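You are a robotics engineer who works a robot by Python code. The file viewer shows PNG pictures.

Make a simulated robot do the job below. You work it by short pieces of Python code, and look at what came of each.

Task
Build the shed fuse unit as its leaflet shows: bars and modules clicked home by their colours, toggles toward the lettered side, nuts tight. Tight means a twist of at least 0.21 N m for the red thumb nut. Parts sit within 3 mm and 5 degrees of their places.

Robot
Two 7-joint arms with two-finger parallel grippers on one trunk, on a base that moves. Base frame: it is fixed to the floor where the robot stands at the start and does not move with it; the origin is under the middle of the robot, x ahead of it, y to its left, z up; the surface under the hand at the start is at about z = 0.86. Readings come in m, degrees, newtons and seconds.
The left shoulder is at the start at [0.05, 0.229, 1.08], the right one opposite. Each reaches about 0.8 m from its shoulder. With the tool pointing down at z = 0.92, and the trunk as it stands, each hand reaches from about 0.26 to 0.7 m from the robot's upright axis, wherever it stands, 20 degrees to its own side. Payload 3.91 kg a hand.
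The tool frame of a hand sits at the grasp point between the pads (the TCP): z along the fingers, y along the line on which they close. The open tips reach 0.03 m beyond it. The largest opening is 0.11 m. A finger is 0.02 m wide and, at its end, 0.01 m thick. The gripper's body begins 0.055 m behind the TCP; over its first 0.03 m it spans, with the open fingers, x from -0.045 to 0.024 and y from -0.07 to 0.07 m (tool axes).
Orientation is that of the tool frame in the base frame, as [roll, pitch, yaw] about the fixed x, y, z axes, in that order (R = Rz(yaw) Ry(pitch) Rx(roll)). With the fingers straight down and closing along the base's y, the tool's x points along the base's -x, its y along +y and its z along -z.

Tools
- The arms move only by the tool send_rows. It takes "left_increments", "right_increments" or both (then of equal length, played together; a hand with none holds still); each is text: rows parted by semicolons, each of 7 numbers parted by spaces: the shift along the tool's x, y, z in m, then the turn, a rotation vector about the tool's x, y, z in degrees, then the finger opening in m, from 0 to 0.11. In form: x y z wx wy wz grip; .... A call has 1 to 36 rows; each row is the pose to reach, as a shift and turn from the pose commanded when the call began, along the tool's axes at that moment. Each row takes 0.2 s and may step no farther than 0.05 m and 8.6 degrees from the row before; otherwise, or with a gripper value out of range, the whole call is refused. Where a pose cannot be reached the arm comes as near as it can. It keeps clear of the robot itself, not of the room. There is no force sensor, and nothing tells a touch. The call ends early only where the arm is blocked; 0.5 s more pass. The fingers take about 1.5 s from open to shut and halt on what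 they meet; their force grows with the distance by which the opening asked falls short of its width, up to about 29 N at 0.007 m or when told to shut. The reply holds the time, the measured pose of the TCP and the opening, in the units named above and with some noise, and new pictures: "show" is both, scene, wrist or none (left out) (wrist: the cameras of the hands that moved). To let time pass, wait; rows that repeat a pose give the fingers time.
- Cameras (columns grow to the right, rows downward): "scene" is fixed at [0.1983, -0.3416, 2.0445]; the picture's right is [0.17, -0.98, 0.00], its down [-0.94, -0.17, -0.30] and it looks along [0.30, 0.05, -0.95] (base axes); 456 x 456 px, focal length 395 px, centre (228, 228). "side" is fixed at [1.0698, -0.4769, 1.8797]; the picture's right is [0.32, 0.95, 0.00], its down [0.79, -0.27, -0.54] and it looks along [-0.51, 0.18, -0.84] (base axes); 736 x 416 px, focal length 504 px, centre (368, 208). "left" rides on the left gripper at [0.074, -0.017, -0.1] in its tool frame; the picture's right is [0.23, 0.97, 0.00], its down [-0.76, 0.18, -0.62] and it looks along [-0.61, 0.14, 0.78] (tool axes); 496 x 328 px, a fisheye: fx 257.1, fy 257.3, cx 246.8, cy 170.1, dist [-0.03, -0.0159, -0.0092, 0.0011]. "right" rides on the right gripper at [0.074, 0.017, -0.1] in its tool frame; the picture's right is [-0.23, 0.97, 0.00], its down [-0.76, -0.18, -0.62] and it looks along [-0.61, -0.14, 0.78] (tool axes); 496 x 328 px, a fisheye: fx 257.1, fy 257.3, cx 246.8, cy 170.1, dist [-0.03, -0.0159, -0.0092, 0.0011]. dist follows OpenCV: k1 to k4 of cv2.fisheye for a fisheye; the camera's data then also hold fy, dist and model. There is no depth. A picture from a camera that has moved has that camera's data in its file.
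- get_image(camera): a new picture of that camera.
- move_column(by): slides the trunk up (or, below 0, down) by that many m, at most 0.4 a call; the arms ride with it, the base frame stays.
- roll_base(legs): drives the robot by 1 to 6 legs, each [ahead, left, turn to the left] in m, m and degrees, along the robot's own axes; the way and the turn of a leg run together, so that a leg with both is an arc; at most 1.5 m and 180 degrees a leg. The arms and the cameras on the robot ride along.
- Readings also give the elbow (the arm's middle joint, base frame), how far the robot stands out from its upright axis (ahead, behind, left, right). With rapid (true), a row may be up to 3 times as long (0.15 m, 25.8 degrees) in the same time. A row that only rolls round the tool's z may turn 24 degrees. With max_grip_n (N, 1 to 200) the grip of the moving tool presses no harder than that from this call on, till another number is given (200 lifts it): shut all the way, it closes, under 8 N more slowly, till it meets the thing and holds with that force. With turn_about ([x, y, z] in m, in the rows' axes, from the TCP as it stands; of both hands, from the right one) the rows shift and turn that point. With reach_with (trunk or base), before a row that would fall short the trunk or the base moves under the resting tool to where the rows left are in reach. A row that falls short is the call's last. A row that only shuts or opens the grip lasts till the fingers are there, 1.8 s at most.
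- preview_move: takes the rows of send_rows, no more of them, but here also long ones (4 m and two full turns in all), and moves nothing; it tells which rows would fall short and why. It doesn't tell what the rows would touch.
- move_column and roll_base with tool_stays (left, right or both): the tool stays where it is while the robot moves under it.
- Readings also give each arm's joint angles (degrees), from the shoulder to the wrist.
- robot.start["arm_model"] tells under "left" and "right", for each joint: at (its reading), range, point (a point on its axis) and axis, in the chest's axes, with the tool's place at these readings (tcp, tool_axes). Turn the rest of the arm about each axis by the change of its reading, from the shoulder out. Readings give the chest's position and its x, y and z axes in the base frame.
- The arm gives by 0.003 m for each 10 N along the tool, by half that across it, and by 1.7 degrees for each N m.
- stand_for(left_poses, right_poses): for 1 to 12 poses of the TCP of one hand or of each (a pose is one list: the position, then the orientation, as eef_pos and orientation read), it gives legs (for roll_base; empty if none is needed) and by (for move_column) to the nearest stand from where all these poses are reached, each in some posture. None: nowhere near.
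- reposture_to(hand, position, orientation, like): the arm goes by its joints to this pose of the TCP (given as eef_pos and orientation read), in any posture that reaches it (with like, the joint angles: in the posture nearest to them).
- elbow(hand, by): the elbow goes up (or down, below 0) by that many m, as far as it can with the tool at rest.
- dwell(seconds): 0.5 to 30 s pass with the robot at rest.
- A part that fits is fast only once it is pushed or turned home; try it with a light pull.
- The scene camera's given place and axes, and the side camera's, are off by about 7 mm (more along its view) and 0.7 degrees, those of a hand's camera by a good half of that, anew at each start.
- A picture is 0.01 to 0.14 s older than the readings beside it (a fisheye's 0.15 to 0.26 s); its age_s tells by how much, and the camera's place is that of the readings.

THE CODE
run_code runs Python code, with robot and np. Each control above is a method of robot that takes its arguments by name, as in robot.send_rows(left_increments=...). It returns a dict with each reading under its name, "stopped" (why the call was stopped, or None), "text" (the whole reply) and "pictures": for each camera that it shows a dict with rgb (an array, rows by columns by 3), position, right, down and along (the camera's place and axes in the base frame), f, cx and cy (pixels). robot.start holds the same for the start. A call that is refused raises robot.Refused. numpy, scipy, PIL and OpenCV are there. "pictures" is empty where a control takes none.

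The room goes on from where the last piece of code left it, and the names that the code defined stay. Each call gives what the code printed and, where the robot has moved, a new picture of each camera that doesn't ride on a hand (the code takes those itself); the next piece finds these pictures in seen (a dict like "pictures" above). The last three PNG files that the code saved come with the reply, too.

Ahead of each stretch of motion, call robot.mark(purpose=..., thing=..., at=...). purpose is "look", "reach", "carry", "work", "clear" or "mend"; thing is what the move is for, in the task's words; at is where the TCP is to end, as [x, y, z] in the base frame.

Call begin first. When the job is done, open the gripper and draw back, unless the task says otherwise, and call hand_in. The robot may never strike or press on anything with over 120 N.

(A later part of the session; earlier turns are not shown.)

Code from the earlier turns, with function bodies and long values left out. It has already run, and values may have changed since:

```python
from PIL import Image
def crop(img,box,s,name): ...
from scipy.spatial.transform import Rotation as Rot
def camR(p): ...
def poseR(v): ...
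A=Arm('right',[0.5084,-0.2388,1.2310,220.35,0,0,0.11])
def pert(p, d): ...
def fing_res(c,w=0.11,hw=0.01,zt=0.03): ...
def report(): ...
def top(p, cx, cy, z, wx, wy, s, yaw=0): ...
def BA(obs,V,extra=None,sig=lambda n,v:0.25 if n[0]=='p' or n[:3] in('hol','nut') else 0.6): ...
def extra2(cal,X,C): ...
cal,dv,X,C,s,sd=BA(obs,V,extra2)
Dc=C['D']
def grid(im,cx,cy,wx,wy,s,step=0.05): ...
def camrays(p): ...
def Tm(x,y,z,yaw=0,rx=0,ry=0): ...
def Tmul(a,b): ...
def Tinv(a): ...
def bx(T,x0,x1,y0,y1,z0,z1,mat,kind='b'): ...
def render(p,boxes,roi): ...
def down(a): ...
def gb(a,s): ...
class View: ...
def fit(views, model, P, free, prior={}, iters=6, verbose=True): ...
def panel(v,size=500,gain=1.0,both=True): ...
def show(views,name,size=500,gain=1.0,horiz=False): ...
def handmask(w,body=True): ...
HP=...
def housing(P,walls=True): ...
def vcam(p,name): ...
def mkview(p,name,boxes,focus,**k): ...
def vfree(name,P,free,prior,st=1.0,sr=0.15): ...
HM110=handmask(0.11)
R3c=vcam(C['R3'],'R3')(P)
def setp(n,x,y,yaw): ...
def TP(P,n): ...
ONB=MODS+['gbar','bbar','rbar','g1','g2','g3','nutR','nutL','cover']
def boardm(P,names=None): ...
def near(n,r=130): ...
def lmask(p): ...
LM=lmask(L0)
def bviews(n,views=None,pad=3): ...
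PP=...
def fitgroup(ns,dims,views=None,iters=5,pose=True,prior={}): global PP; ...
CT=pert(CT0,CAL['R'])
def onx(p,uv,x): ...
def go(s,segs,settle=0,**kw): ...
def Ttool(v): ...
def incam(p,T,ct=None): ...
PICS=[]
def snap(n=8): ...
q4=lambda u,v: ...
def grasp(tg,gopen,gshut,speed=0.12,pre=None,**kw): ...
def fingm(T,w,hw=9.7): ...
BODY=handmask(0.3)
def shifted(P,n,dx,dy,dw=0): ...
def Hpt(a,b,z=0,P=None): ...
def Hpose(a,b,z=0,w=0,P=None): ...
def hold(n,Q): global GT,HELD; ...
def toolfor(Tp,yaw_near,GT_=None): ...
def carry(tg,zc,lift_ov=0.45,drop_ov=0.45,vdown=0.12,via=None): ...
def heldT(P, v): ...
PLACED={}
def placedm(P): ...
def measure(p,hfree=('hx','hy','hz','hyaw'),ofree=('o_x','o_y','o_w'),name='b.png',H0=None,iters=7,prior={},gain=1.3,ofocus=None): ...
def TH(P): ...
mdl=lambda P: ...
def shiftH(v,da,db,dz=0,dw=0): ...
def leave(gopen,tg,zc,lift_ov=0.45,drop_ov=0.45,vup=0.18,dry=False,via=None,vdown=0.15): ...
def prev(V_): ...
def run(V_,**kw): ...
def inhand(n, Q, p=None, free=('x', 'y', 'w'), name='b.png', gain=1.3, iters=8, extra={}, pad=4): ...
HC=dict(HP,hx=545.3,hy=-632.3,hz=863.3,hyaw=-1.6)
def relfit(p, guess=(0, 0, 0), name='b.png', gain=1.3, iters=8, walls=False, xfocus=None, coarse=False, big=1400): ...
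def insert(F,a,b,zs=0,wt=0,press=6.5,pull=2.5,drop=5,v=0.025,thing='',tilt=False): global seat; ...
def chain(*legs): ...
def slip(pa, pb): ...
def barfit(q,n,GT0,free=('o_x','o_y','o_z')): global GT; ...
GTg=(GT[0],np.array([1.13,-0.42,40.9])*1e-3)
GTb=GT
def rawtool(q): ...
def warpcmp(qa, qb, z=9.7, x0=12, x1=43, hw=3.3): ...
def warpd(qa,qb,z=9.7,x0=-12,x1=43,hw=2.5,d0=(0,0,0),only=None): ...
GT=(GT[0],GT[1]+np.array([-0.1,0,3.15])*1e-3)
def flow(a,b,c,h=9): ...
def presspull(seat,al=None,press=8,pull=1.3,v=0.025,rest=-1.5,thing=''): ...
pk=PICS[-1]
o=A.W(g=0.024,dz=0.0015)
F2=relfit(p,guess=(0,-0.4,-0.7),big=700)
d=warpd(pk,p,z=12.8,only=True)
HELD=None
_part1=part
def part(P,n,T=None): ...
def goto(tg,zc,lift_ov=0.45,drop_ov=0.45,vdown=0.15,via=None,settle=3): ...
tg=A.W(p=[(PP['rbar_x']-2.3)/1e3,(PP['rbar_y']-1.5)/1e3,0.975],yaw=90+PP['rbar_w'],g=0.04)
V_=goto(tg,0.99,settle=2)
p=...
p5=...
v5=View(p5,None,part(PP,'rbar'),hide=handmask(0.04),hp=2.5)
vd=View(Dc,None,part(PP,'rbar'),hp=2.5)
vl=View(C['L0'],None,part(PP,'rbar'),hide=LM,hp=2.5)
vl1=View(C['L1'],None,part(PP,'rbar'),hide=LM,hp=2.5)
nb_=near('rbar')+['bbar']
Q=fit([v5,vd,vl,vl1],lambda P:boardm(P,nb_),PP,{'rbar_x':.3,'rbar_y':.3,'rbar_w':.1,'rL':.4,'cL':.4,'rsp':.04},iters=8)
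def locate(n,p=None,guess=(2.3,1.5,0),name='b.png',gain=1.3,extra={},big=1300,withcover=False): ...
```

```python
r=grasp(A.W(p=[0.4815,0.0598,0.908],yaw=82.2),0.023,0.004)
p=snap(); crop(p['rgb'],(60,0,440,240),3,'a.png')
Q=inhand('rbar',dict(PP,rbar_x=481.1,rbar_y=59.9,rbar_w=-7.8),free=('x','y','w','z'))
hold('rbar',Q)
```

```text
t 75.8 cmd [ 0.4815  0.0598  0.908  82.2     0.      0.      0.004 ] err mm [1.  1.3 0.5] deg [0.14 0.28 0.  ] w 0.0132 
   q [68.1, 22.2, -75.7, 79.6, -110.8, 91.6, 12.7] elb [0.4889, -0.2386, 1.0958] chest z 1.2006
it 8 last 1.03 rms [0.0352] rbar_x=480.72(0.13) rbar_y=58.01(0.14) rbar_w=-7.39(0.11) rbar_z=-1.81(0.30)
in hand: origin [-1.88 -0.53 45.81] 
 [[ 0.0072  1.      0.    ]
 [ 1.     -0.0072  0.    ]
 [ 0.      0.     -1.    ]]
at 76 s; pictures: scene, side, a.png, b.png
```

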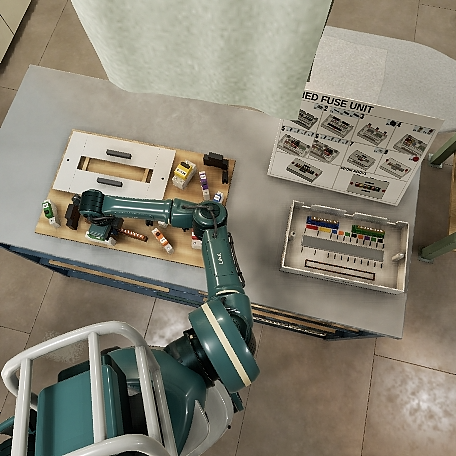

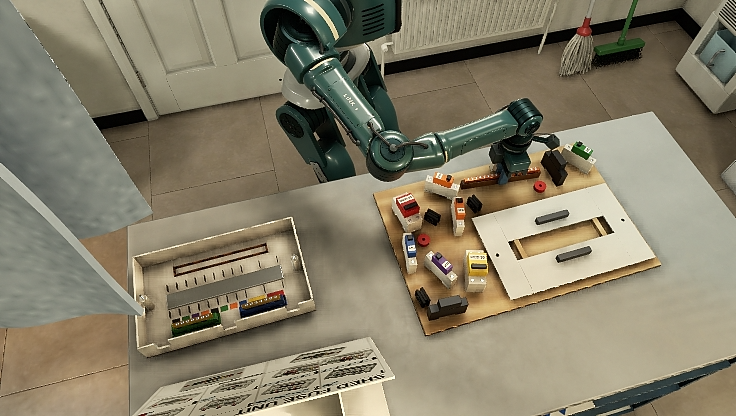

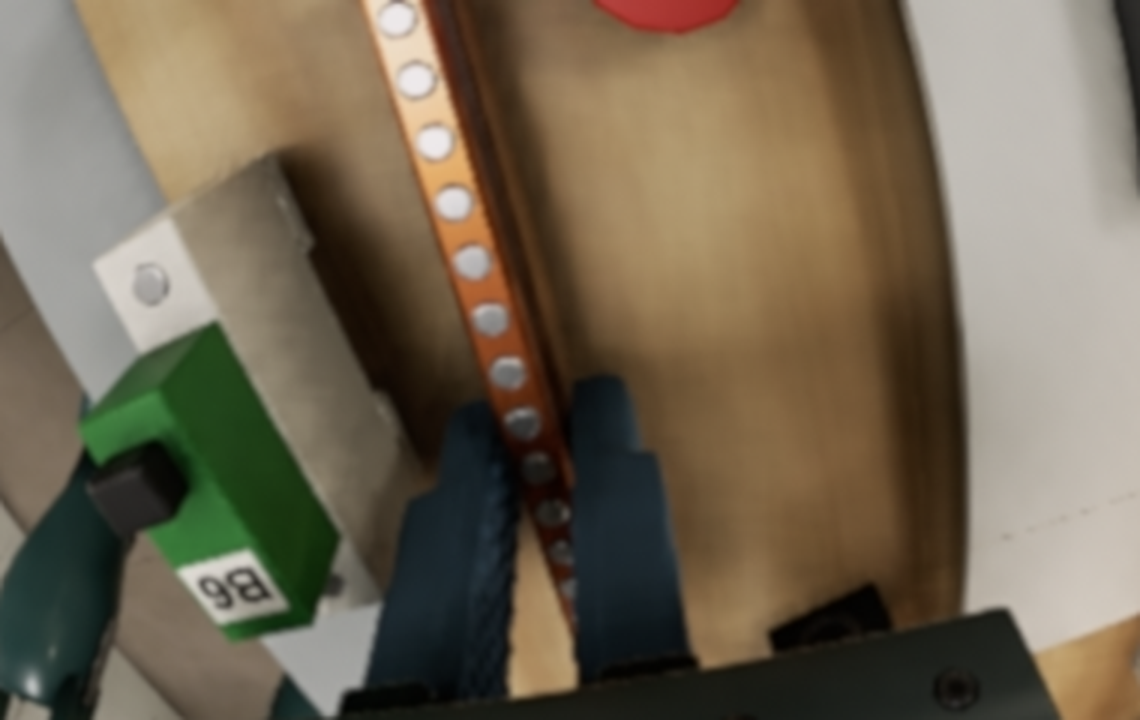

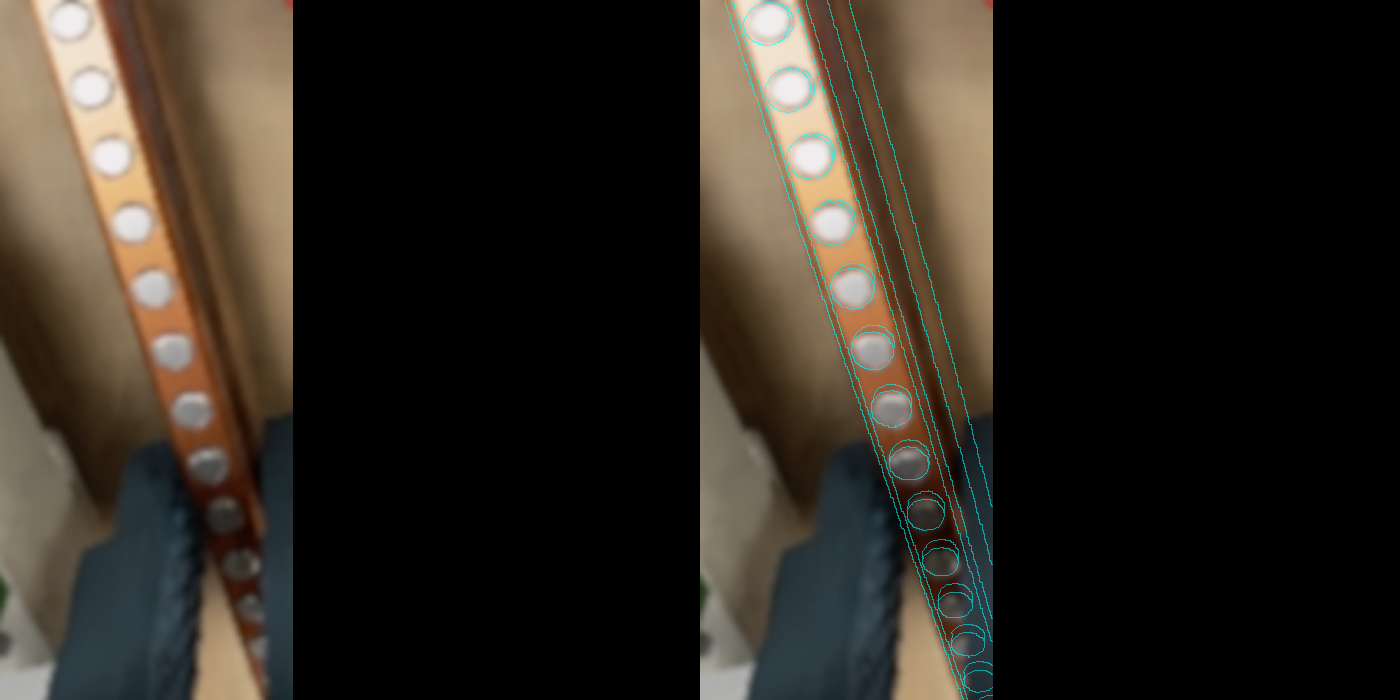

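```python
Q=inhand('rbar',dict(Q,rbar_z=-0.5),free=('x','y','w')); hold('rbar',Q)
tg=toolfor(Hpose(-68.5,0,15,P=HC),88); tg[1]+=0.0005; tg[2]+=0.0007; sg=carry(tg,1.005,lift_ov=0.35,vdown=0.1)
if A.preview(sg).startswith('every'):
    robot.mark(purpose='carry',thing='brown bar',at=[float(tg[0]),float(tg[1]),0.908])
    r=A.go(sg,settle=3); p=snap(); F=relfit(p,coarse=True)
def heldfit(p,free=('o_x','o_y','o_w'),name='c.png',gain=1.3,F_=None,extra={},apply=False,pad=4):
    # refit the held part against the housing behind it; returns the corrected grip
    global GT
    F_=F_ or F; P=dict(F_['P'],o_x=0.,o_y=0.,o_z=0.,o_w=0.,o_rx=0.,o_ry=0.); stat=housing(P)+placedm(P)
    oT=lambda P:Tmul(GT,Tm(P['o_x']/1e3,P['o_y']/1e3,P['o_z']/1e3,P['o_w'],P['o_rx'],P['o_ry']))
    mdl=lambda P:stat+part(P,HELD,Tmul(F_['Tt'],oT(P)))
    v=View(F_['cam'],None,part(P,HELD,Tmul(F_['Tt'],GT)),hide=handmask(p['w']),hp=2.5,pad=pad)
    P=fit([v],mdl,P,{k:.3 for k in free}|extra,iters=8); G=oT(P); Tb=Tmul(F_['Th'],G); e=Rot.from_matrix(Tb[0]).as_euler('ZYX',degrees=True)
    print('refit: in tool',np.round(G[1]*1e3,2),'in housing',np.round(Tb[1]*1e3,2),np.round(e,2))
    a=panel(v,700,gain); Image.fromarray(np.hstack([a[:700],a[700:]])).save(name)
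    if apply: GT=G; F_.update(pos=Tb[1]*1e3,eul=e)
    return P
_=heldfit(p)
```

```text
it 4 last 0.07 rms [0.0356] rbar_x=481.04(0.11) rbar_y=58.46(0.10) rbar_w=-7.39(0.11)
in hand: origin [-1.39 -0.27 44.5 ] 
 [[ 0.0071  1.      0.    ]
 [ 1.     -0.0071  0.    ]
 [ 0.      0.     -1.    ]]
24 rows: every row is in reach
t 81.3 cmd [ 0.4771 -0.6285  0.9235 87.9934  0.      0.      0.004 ] err mm [-0.4  1.6  0. ] deg [-0.21 -0.19 -0.19] w 0.0132 
   q [73.4, 136.0, -104.2, 107.3, -85.7, 61.9, -78.6] elb [0.2115, -0.6474, 1.2539] chest z 1.1978
it 8 last 0.21 rms [0.0211] v_h_0=-1.62(0.07) v_h_1=1.27(0.07) v_h_2=1.49(0.07) v_h_3=0.26(0.02) v_h_4=0.22(0.02) v_h_5=0.30(0.02)
tool - cmd mm [-1.49 -1.1  -0.75] deg [ 0.15 -0.42 -0.1 ]
rbar in housing frame: a,b,z [-69.65  -0.52  14.94] yaw,ry,rx [-0.1  -0.42  0.16]
it 3 last 0.01 rms [0.0336] o_x=-0.35(0.09) o_y=-0.29(0.08) o_w=-0.55(0.09)
refit: in tool [-1.68 -0.62 44.5 ] in housing [-70.    -0.81  14.94] [-0.65 -0.41  0.17]
at 81 s; pictures: scene, side, b.png, c.png
```

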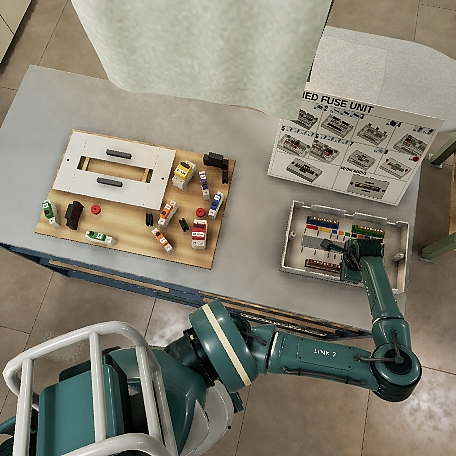

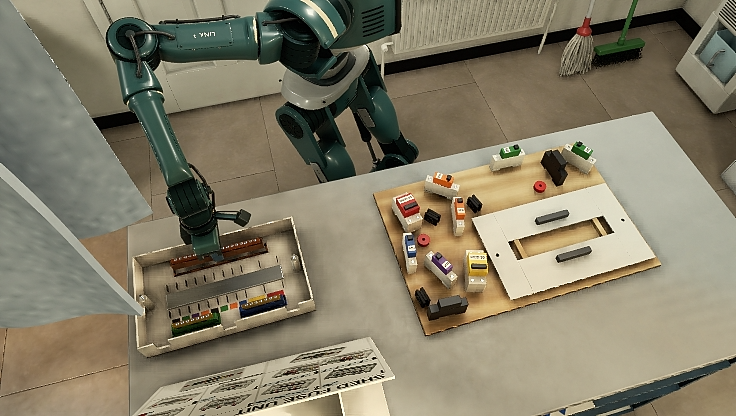

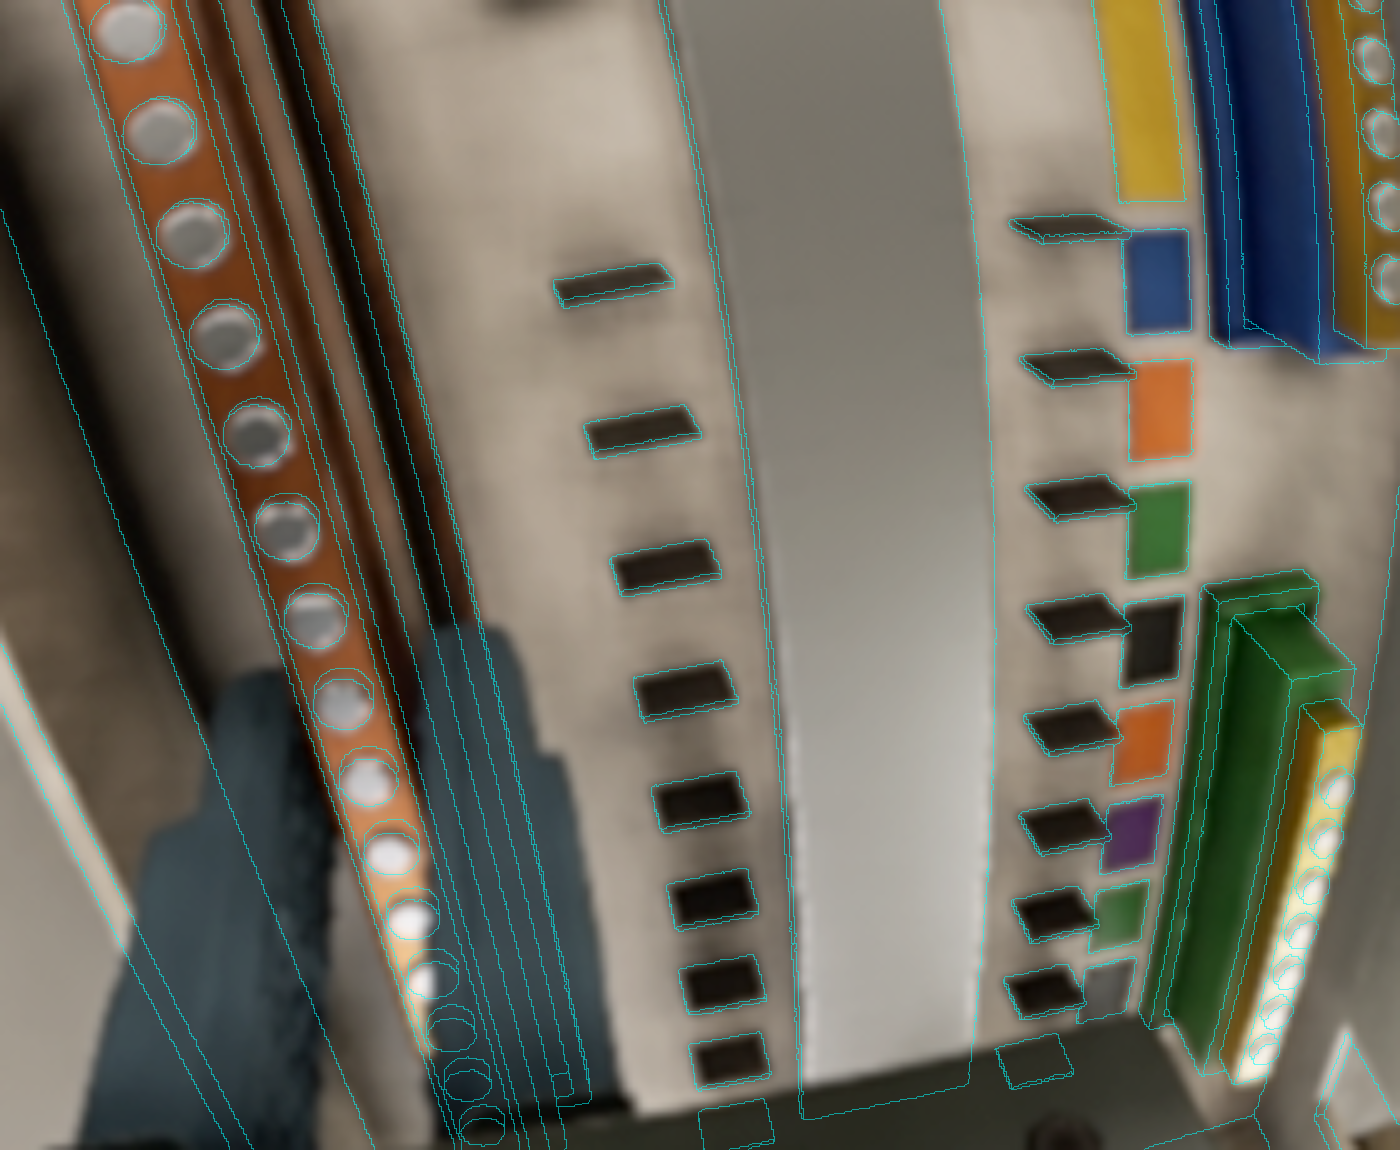

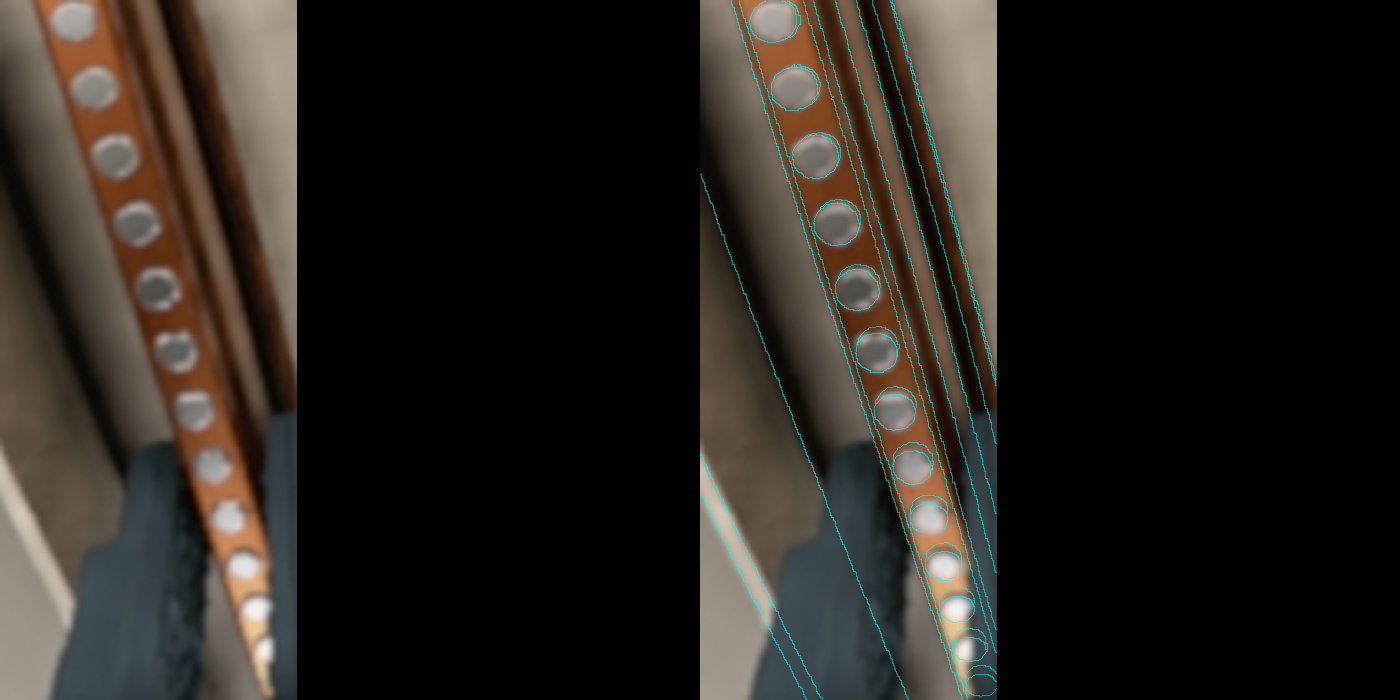

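```python
def plan(F,a,b,zs=-0.25,wt=0,above=9):
    dw=((wt-F['eul'][0]+90)%180)-90
    o=(poseR(A.v)@GT[1])*1e3; dl=np.radians(dw)*np.array([-o[1],o[0]])
    seat=shiftH(A.v,a-F['pos'][0]-dl[0],b-F['pos'][1]-dl[1],zs-F['pos'][2],dw)
    return seat,shiftH(seat,0,0,min(above,F['pos'][2]-zs))
GT=Tmul(GT,Tm(-0.00018,-0.00016,0,-0.31)); Tb=Tmul(F['Th'],GT); F.update(pos=Tb[1]*1e3,eul=Rot.from_matrix(Tb[0]).as_euler('ZYX',degrees=True)); print(F['pos'],F['eul'])
ph=PICS[-1]
seat,al=plan(F,-68.55,0,above=10)
r=presspull(seat,al,thing='brown bar'); p=snap(); F2=relfit(p,guess=(-1.4,-1.1,0.7),big=900); print(warpd(ph,p,z=13.3,x1=70))
```

```text
[-69.8274  -0.6784  14.9401] [-0.4108 -0.4149  0.1662]
t 84.6 cmd [ 0.4784 -0.6279  0.9068 88.4042  0.      0.      0.004 ] err mm [0.9 0.3 1.6] deg [-0.1 -0.1 -0.3] w 0.0132 
   q [73.6, 134.3, -106.9, 106.1, -86.2, 59.3, -78.8] elb [0.218, -0.6506, 1.2491] chest z 1.1979
extra time 0.1
it 8 last 0.41 rms [0.0184] v_h_0=-0.03(0.06) v_h_1=0.59(0.06) v_h_2=-0.16(0.06) v_h_3=0.38(0.02) v_h_4=0.20(0.02) v_h_5=0.18(0.02)
tool - cmd mm [-0.92 -0.91  0.62] deg [ 0.3  -0.36 -0.02]
rbar in housing frame: a,b,z [-68.03   0.31  -0.38] yaw,ry,rx [ 0.08 -0.35  0.31]
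(array([-0.05, -0.01,  0.09]), 4.7)
at 85 s; pictures: scene, side, b.png
```

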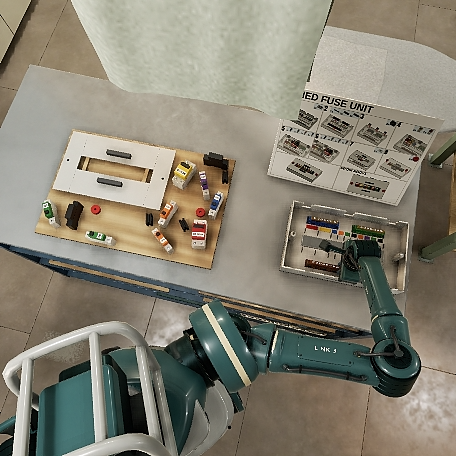

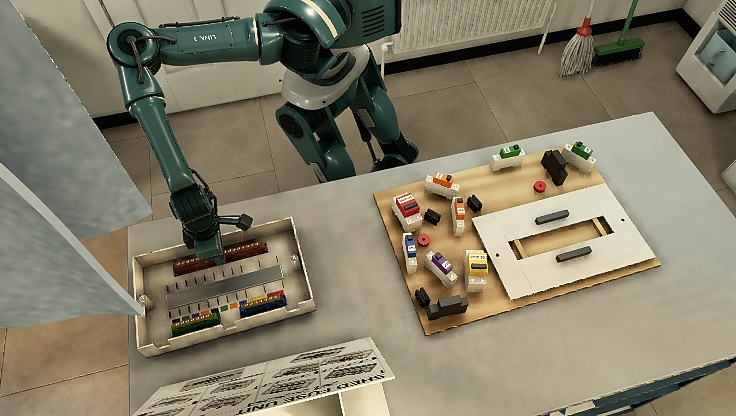

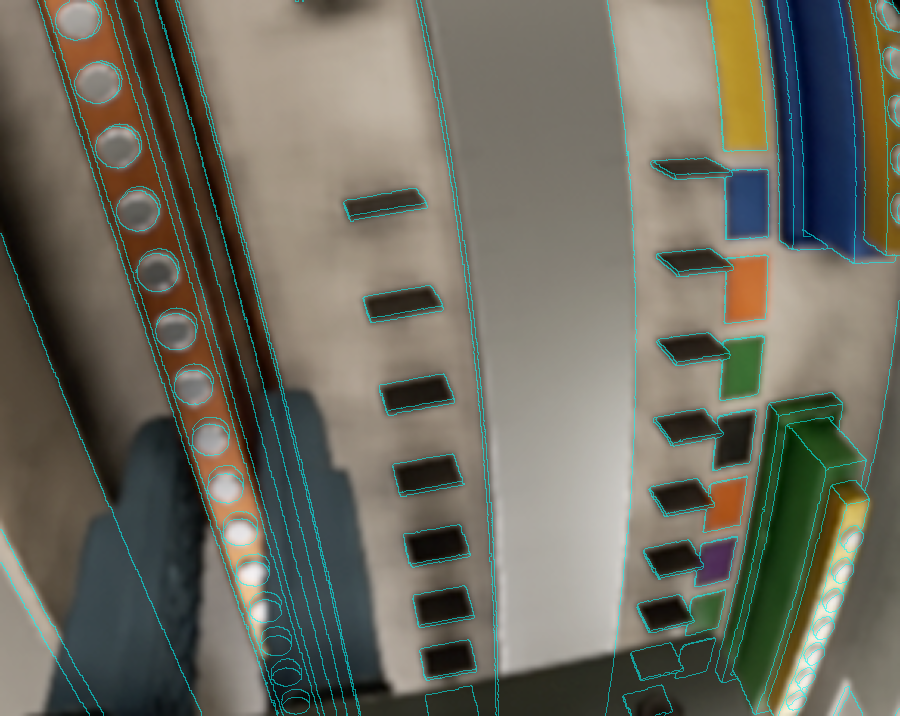

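```python
PLACED['rbar']=(-68.5,0,0,0); ONB.remove('rbar'); HELD=None
def leave(gopen,tg,zc,lift_ov=0.45,drop_ov=0.45,vup=0.18,via=None,vdown=0.15,settle=3,hold_g=True):
    o=A.W(g=gopen); v0=A.v.copy(); A.v=o.copy()
    sg=[(A.W(z=zc),vup)]
    if via is not None: sg+=[(A.W(via,z=zc),0.235,lift_ov),(A.W(tg,z=zc),0.235,0.4)]
    else: sg+=[(A.W(tg,z=zc),0.235,lift_ov)]
    if abs(tg[2]-zc)>1e-4: sg+=[(tg,vdown,drop_ov)]
    V_=A.traj(sg); A.v=v0
    return np.vstack([o,V_]+[V_[-1]]*settle)
tg=A.W(p=[(PP['g1_x']-2.8)/1e3,(PP['g1_y']-1.0)/1e3,0.975],yaw=90+PP['g1_w'],g=0.04)
V_=leave(0.023,tg,0.99,settle=2)
if prev(V_):
    robot.mark(purpose='reach',thing='first grommet',at=[float(tg[0]),float(tg[1]),0.908]); r=run(V_); p=snap(); crop((255*(p['rgb']/255.)**.6).astype(np.uint8),(140,20,340,200),6,'a.png')
    Lc=locate('g1',gain=1.6)
```

```text
20 rows: every row is in reach
t 89.1 cmd [ 0.5299 -0.0348  0.975  11.1949  0.      0.      0.04  ] err mm [ 0.4  1.1 -0.8] deg [-0.2  -0.04  0.11] w 0.0395 
   q [73.1, 40.8, -72.5, 95.0, -102.2, 97.4, 80.5] elb [0.518, -0.3316, 1.1317] chest z 1.1975
it 3 last 0.07 rms [0.0291] v_h_0=1.81(0.13) v_h_1=-1.20(0.11) v_h_2=0.42(0.08) v_h_3=0.36(0.03) v_h_4=0.10(0.03) v_h_5=0.39(0.02)
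tool - cmd mm [ 3.53 -0.57 -1.63] deg [-0.34 -0.34 -0.25]
it 8 last 0.06 rms [0.0305] g1_x=532.24(0.21) g1_y=-33.37(0.12) g1_w=-76.02(0.52)
g1 moved from the first estimate [np.float64(-0.47), np.float64(0.41), np.float64(2.79)] cmd frame [528.05 -32.17 865.65] -75.77
at 89 s; pictures: scene, side, a.png, b.png
```

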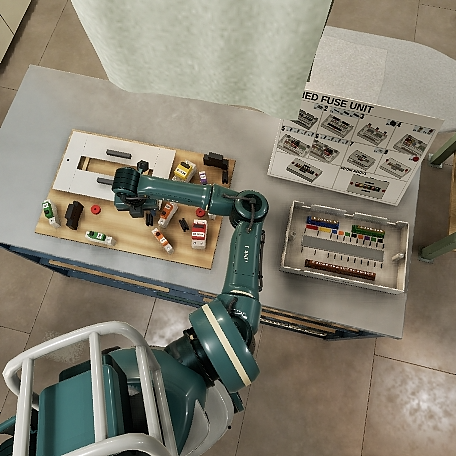

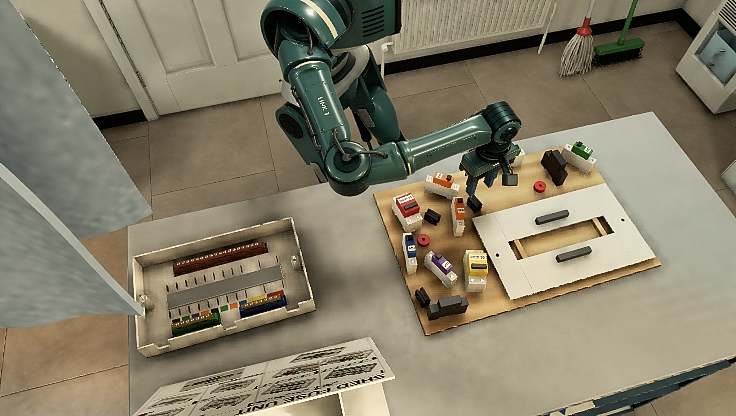

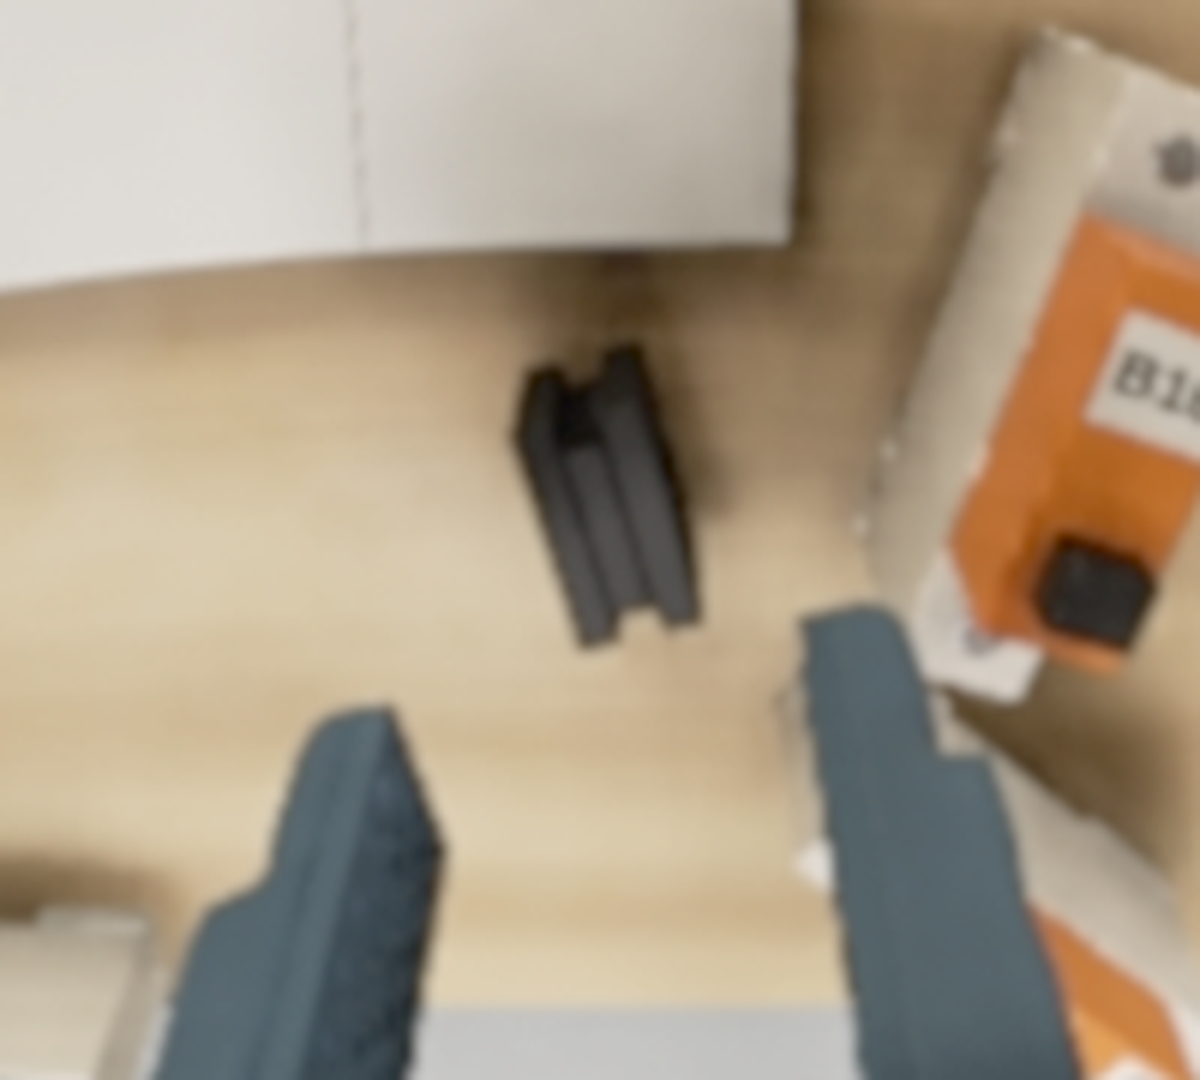

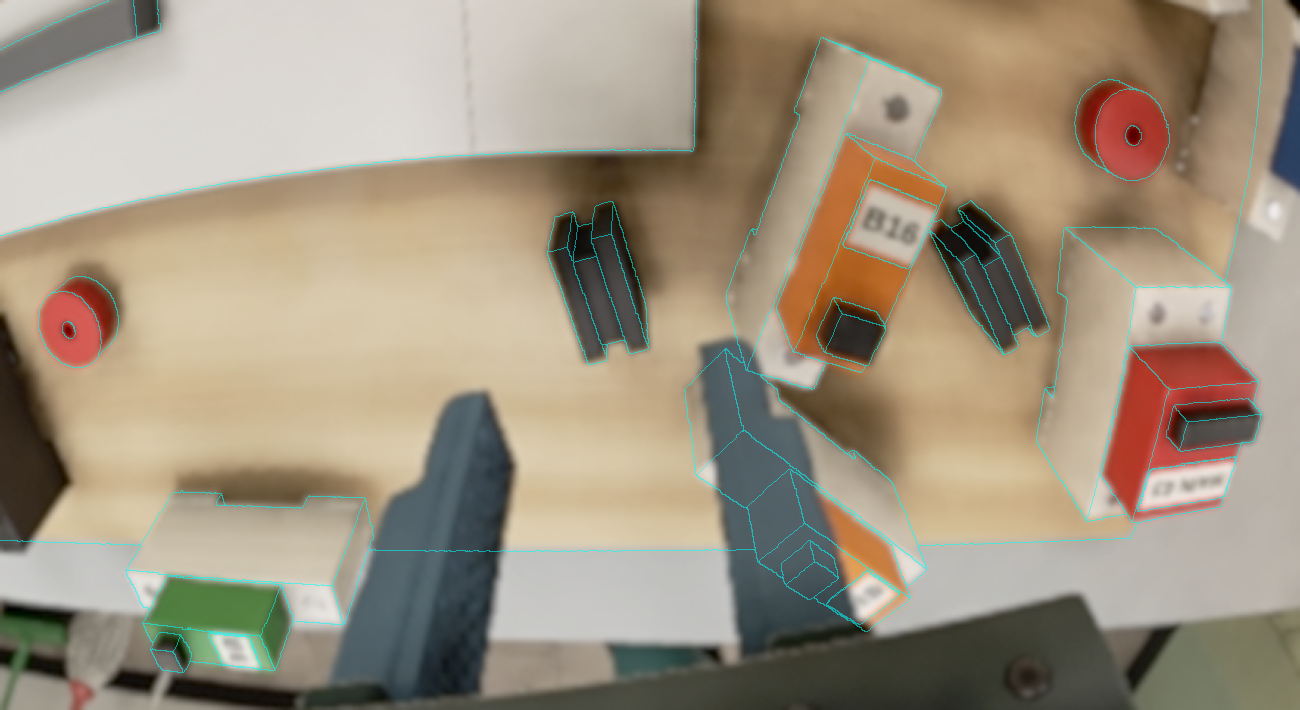

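```python
cg1=Lc['cam']; hm=handmask(0.04)
p0c=pert(PICS[0],np.array([.86e-3,-2.14e-3,-1.2e-3,*np.radians([-.12,.13,.11])]))
Q=dict(Lc['Q'],gB=0.)
vs=[View(cg1,None,part(Q,'g1'),hide=hm,hp=2.5),View(cg1,None,part(Q,'g2'),hide=hm,hp=2.5),View(p5,None,part(Q,'g1'),hide=hm,hp=2.5),View(p0c,None,part(Q,'g2'),hide=hm,hp=2.5),View(Dc,None,part(Q,'g1'),hp=2.5),View(Dc,None,part(Q,'g2'),hp=2.5)]
nb_=['g1','g2','orangeA','orangeB','red','cover']
Q=fit(vs,lambda P:boardm(P,nb_),Q,{k:.3 for k in['g1_x','g1_y','g2_x','g2_y','gL','gW','gH','gF','gC']}|{'g1_w':.6,'g2_w':.6},iters=8); Q['gCH']=Q['gH']
show(vs[:4],'a.png',380,gain=2.2); QG=Q
# notches
HELD='gbar'; GTs=GT; GT=GTg; pl=dict(PLACED); PLACED.clear(); Fa=relfit(PICS[2],big=300); HELD='bbar'; GT=GTb; Fb=relfit(PICS[7],big=300); HELD=None; PLACED.update(pl)
def notchf(P,bs=(0,132.5,-132.5)): return [bx(TH(P),98,108,b-22,b+22,12,49,'x') for b in bs]
P=dict(Fb['P'],nb=132.5)
vs=[View(Fa['cam'],None,notchf(P,[0]),hide=handmask(0.0135),hp=2.5),View(Fb['cam'],None,notchf(P,[132.5]),hide=handmask(0.0135),hp=2.5)]
Pw=dict(P,**{k:HP[k] for k in('hx','hy','hz','hyaw')})
def rebase(cam,Pfrom,Pto):
    T=Tmul(TH(Pto),Tinv(TH(Pfrom))); return incam(cam,T,cam)
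vs+=[View(rebase(c,Pw,P),None,notchf(P,bs),hide=h,hp=2.5) for c,bs,h in((C['D'],(0,132.5,-132.5),None),(C['S0'],(0,132.5,-132.5),None),(R3c,(132.5,),HM110))]
P=fit(vs,housing,P,{k:.3 for k in['nb','nw','nd','wa','wh','wt']},iters=8); PN=P
show([vs[0],vs[1],vs[4]],'c.png',500,gain=1.2); show([vs[2]],'b.png',800,horiz=True)
```

```text
it 7 last 0.03 rms [0.0279 0.0265 0.0216 0.0161 0.0307 0.0284] g1_x=532.62(0.12) g1_y=-33.82(0.09) g2_x=533.81(0.11) g2_y=-142.16(0.10) gL=16.45(0.10) gW=8.52(0.06) gH=26.84(0.20) gF=5.62(0.19) gC=12.45(0.25) g1_w=-77.44(0.38) g2_w=-54.46(0.35)
it 8 last 0.14 rms [0.0192] v_h_0=0.62(0.07) v_h_1=0.43(0.09) v_h_2=0.07(0.08) v_h_3=0.15(0.02) v_h_4=-0.22(0.02) v_h_5=0.04(0.02)
tool - cmd mm [ 0.09 -0.14  0.01] deg [ 0.18  0.1  -0.17]
gbar in housing frame: a,b,z [ 68.09 -69.08  17.37] yaw,ry,rx [-0.55  0.11  0.18]
it 8 last 0.1 rms [0.0221] v_h_0=0.43(0.12) v_h_1=0.71(0.13) v_h_2=1.15(0.12) v_h_3=0.22(0.03) v_h_4=-0.14(0.04) v_h_5=0.23(0.03)
tool - cmd mm [-0.13 -0.87 -0.78] deg [ 0.2  -0.09 -0.27]
bbar in housing frame: a,b,z [68.55 69.28 14.22] yaw,ry,rx [-0.27 -0.08  0.21]
it 8 last 0.22 rms [0.0185 0.0157 0.0339 0.0347 0.0241] nb=130.23(0.08) nw=13.11(0.08) nd=26.51(0.26) wa=105.79(0.03) wh=46.06(0.20) wt=3.85(0.05)
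at 89 s; pictures: a.png, c.png, b.png
```

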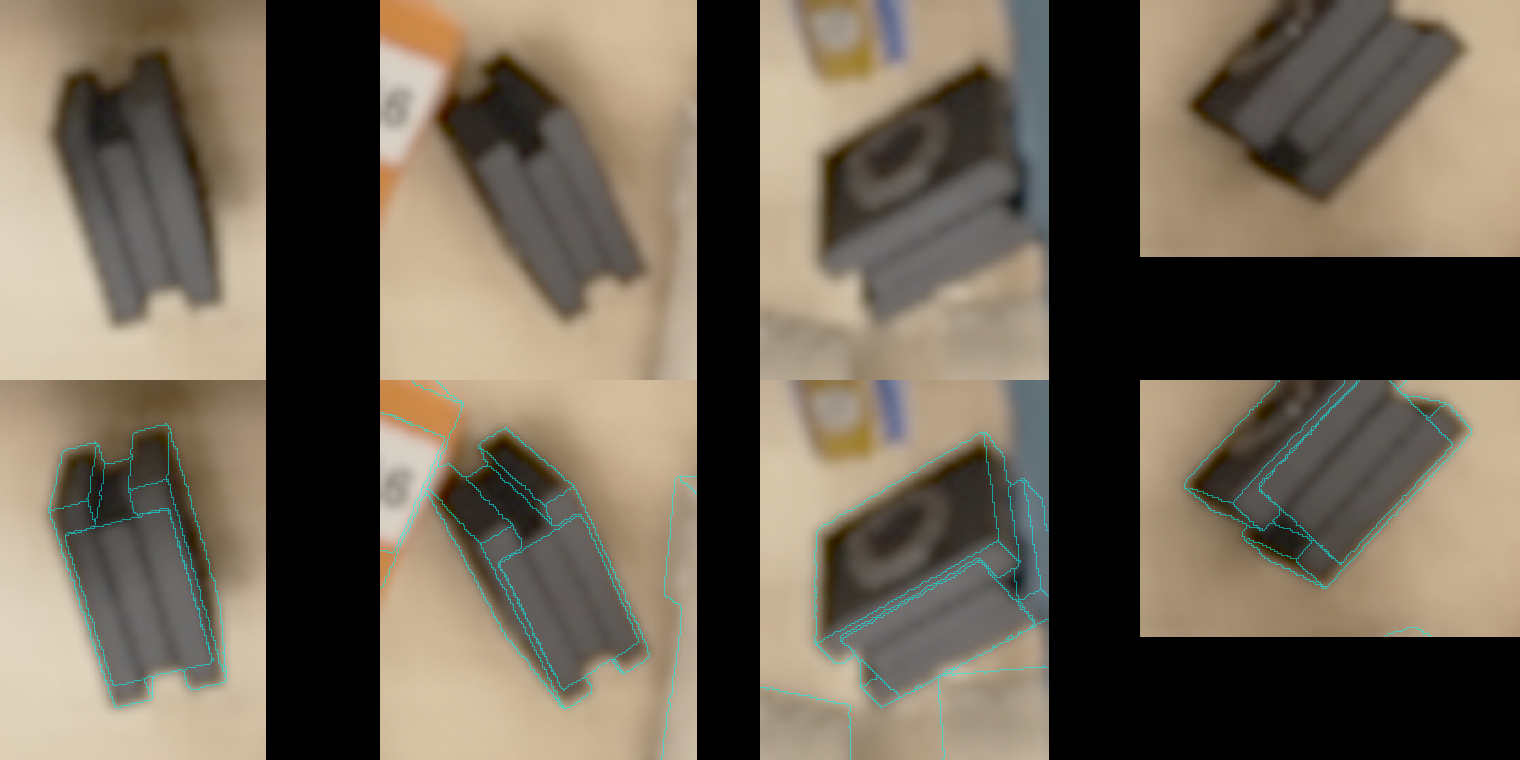

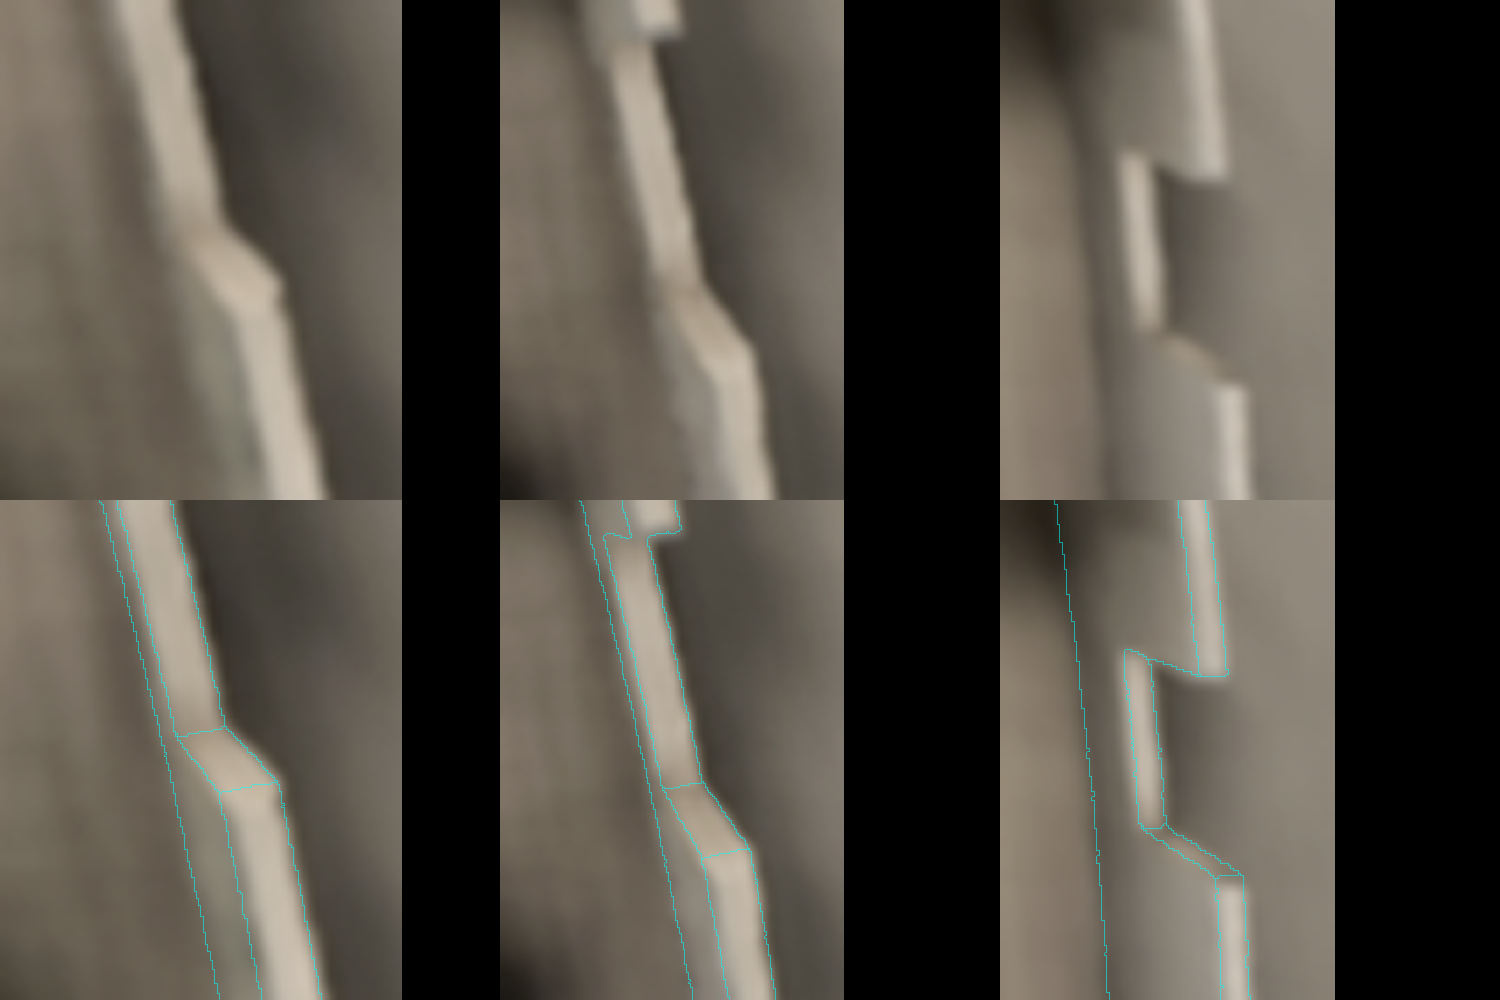

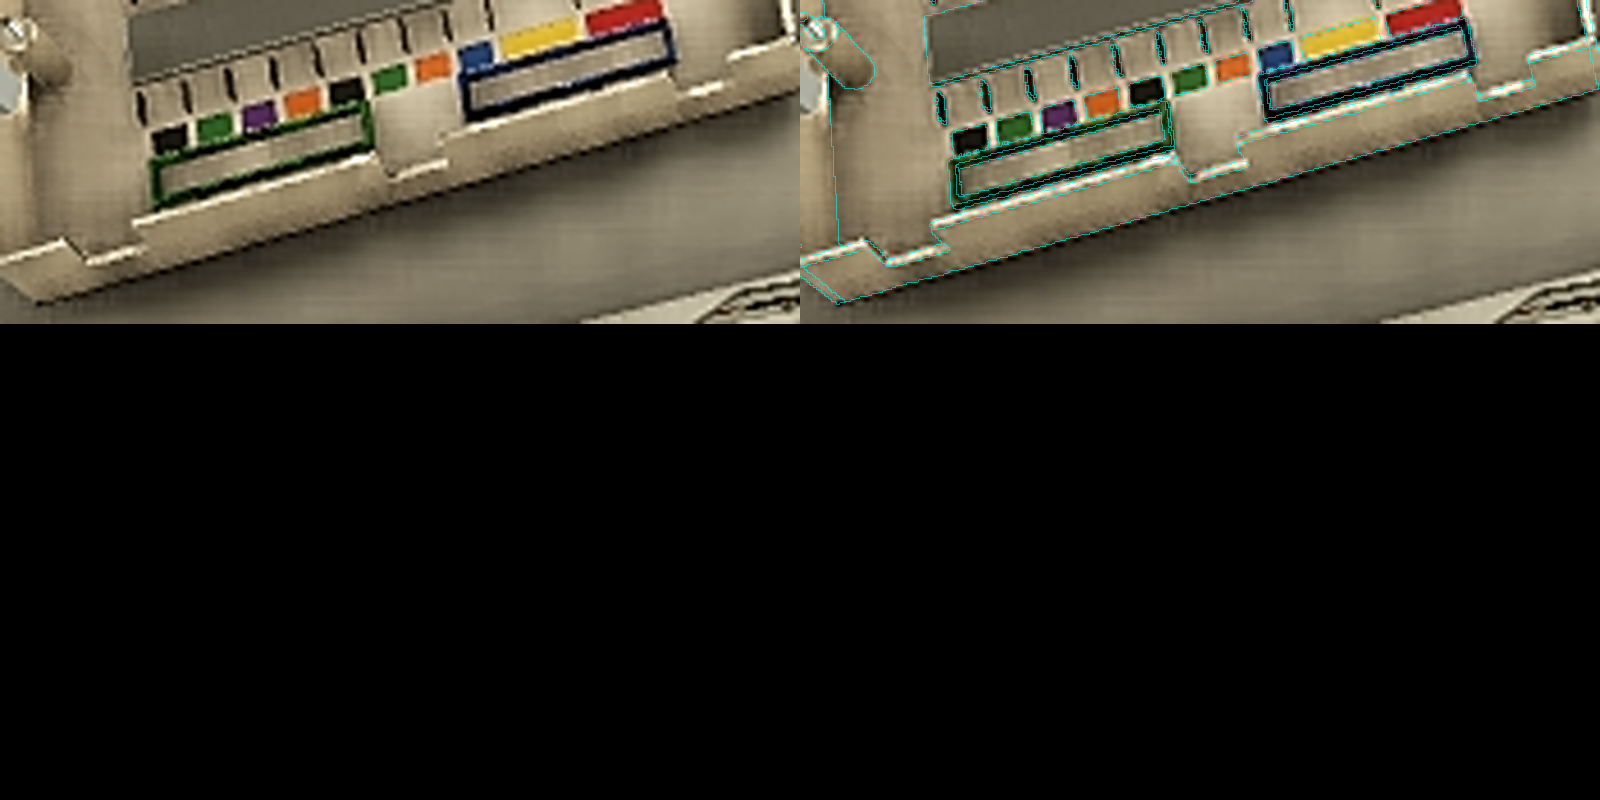

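```python
HP.update(nb=130.1,nw=13.05,nd=26.3,wa=105.8,wh=46.6,wt=3.9); HC.update({k:HP[k] for k in('nb','nw','nd','wa','wh','wt')})
PP.update({k:QG[k] for k in['g1_x','g1_y','g2_x','g2_y','g1_w','g2_w']}); PP.update(gL=16.4,gW=8.5,gH=26.7,gCH=26.6,gF=5.6,gC=12.3)
_part2=part
def part(P,n,T=None):
    T=TP(P,n) if T is None else T; g=P.get
    if n in('g1','g2','g3'): return [bx(T,sg*g('gW'),sg*(g('gW')-g('gF')),-g('gL'),g('gL'),0,g('gH'),n) for sg in(1,-1)]+[bx(T,-g('gW')+g('gF'),g('gW')-g('gF'),-g('gC'),g('gC'),0,g('gH'),n+'c')]
    return _part2(P,n,T)
r=grasp(A.W(p=[0.5285,-0.0328,0.905],yaw=12.9),0.027,0.007)
p=snap(); crop((255*(p['rgb']/255.)**.55).astype(np.uint8),(170,60,330,220),6,'a.png')
Q=inhand('g1',dict(PP,g1_x=528.4,g1_y=-32.4,g1_w=-77.1,g1_z=0.5),free=('x','y','z'),gain=2); hold('g1',Q)
```

```text
t 91.2 cmd [ 0.5285 -0.0328  0.905  12.9     0.      0.      0.007 ] err mm [ 2.2 -0.5 -0.4] deg [ 0.08  0.12 -0.1 ] w 0.0169 
   q [66.7, 39.9, -75.5, 91.9, -107.5, 89.5, 77.3] elb [0.5129, -0.333, 1.1046] chest z 1.1975
it 7 last 0.03 rms [0.0174] g1_x=527.02(0.43) g1_y=-32.52(0.10) g1_z=0.70(0.74)
in hand: origin [-1.38 -0.61 40.3 ] 
 [[-0.  1.  0.]
 [ 1.  0.  0.]
 [ 0.  0. -1.]]
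at 91 s; pictures: scene, side, a.png, b.png
```

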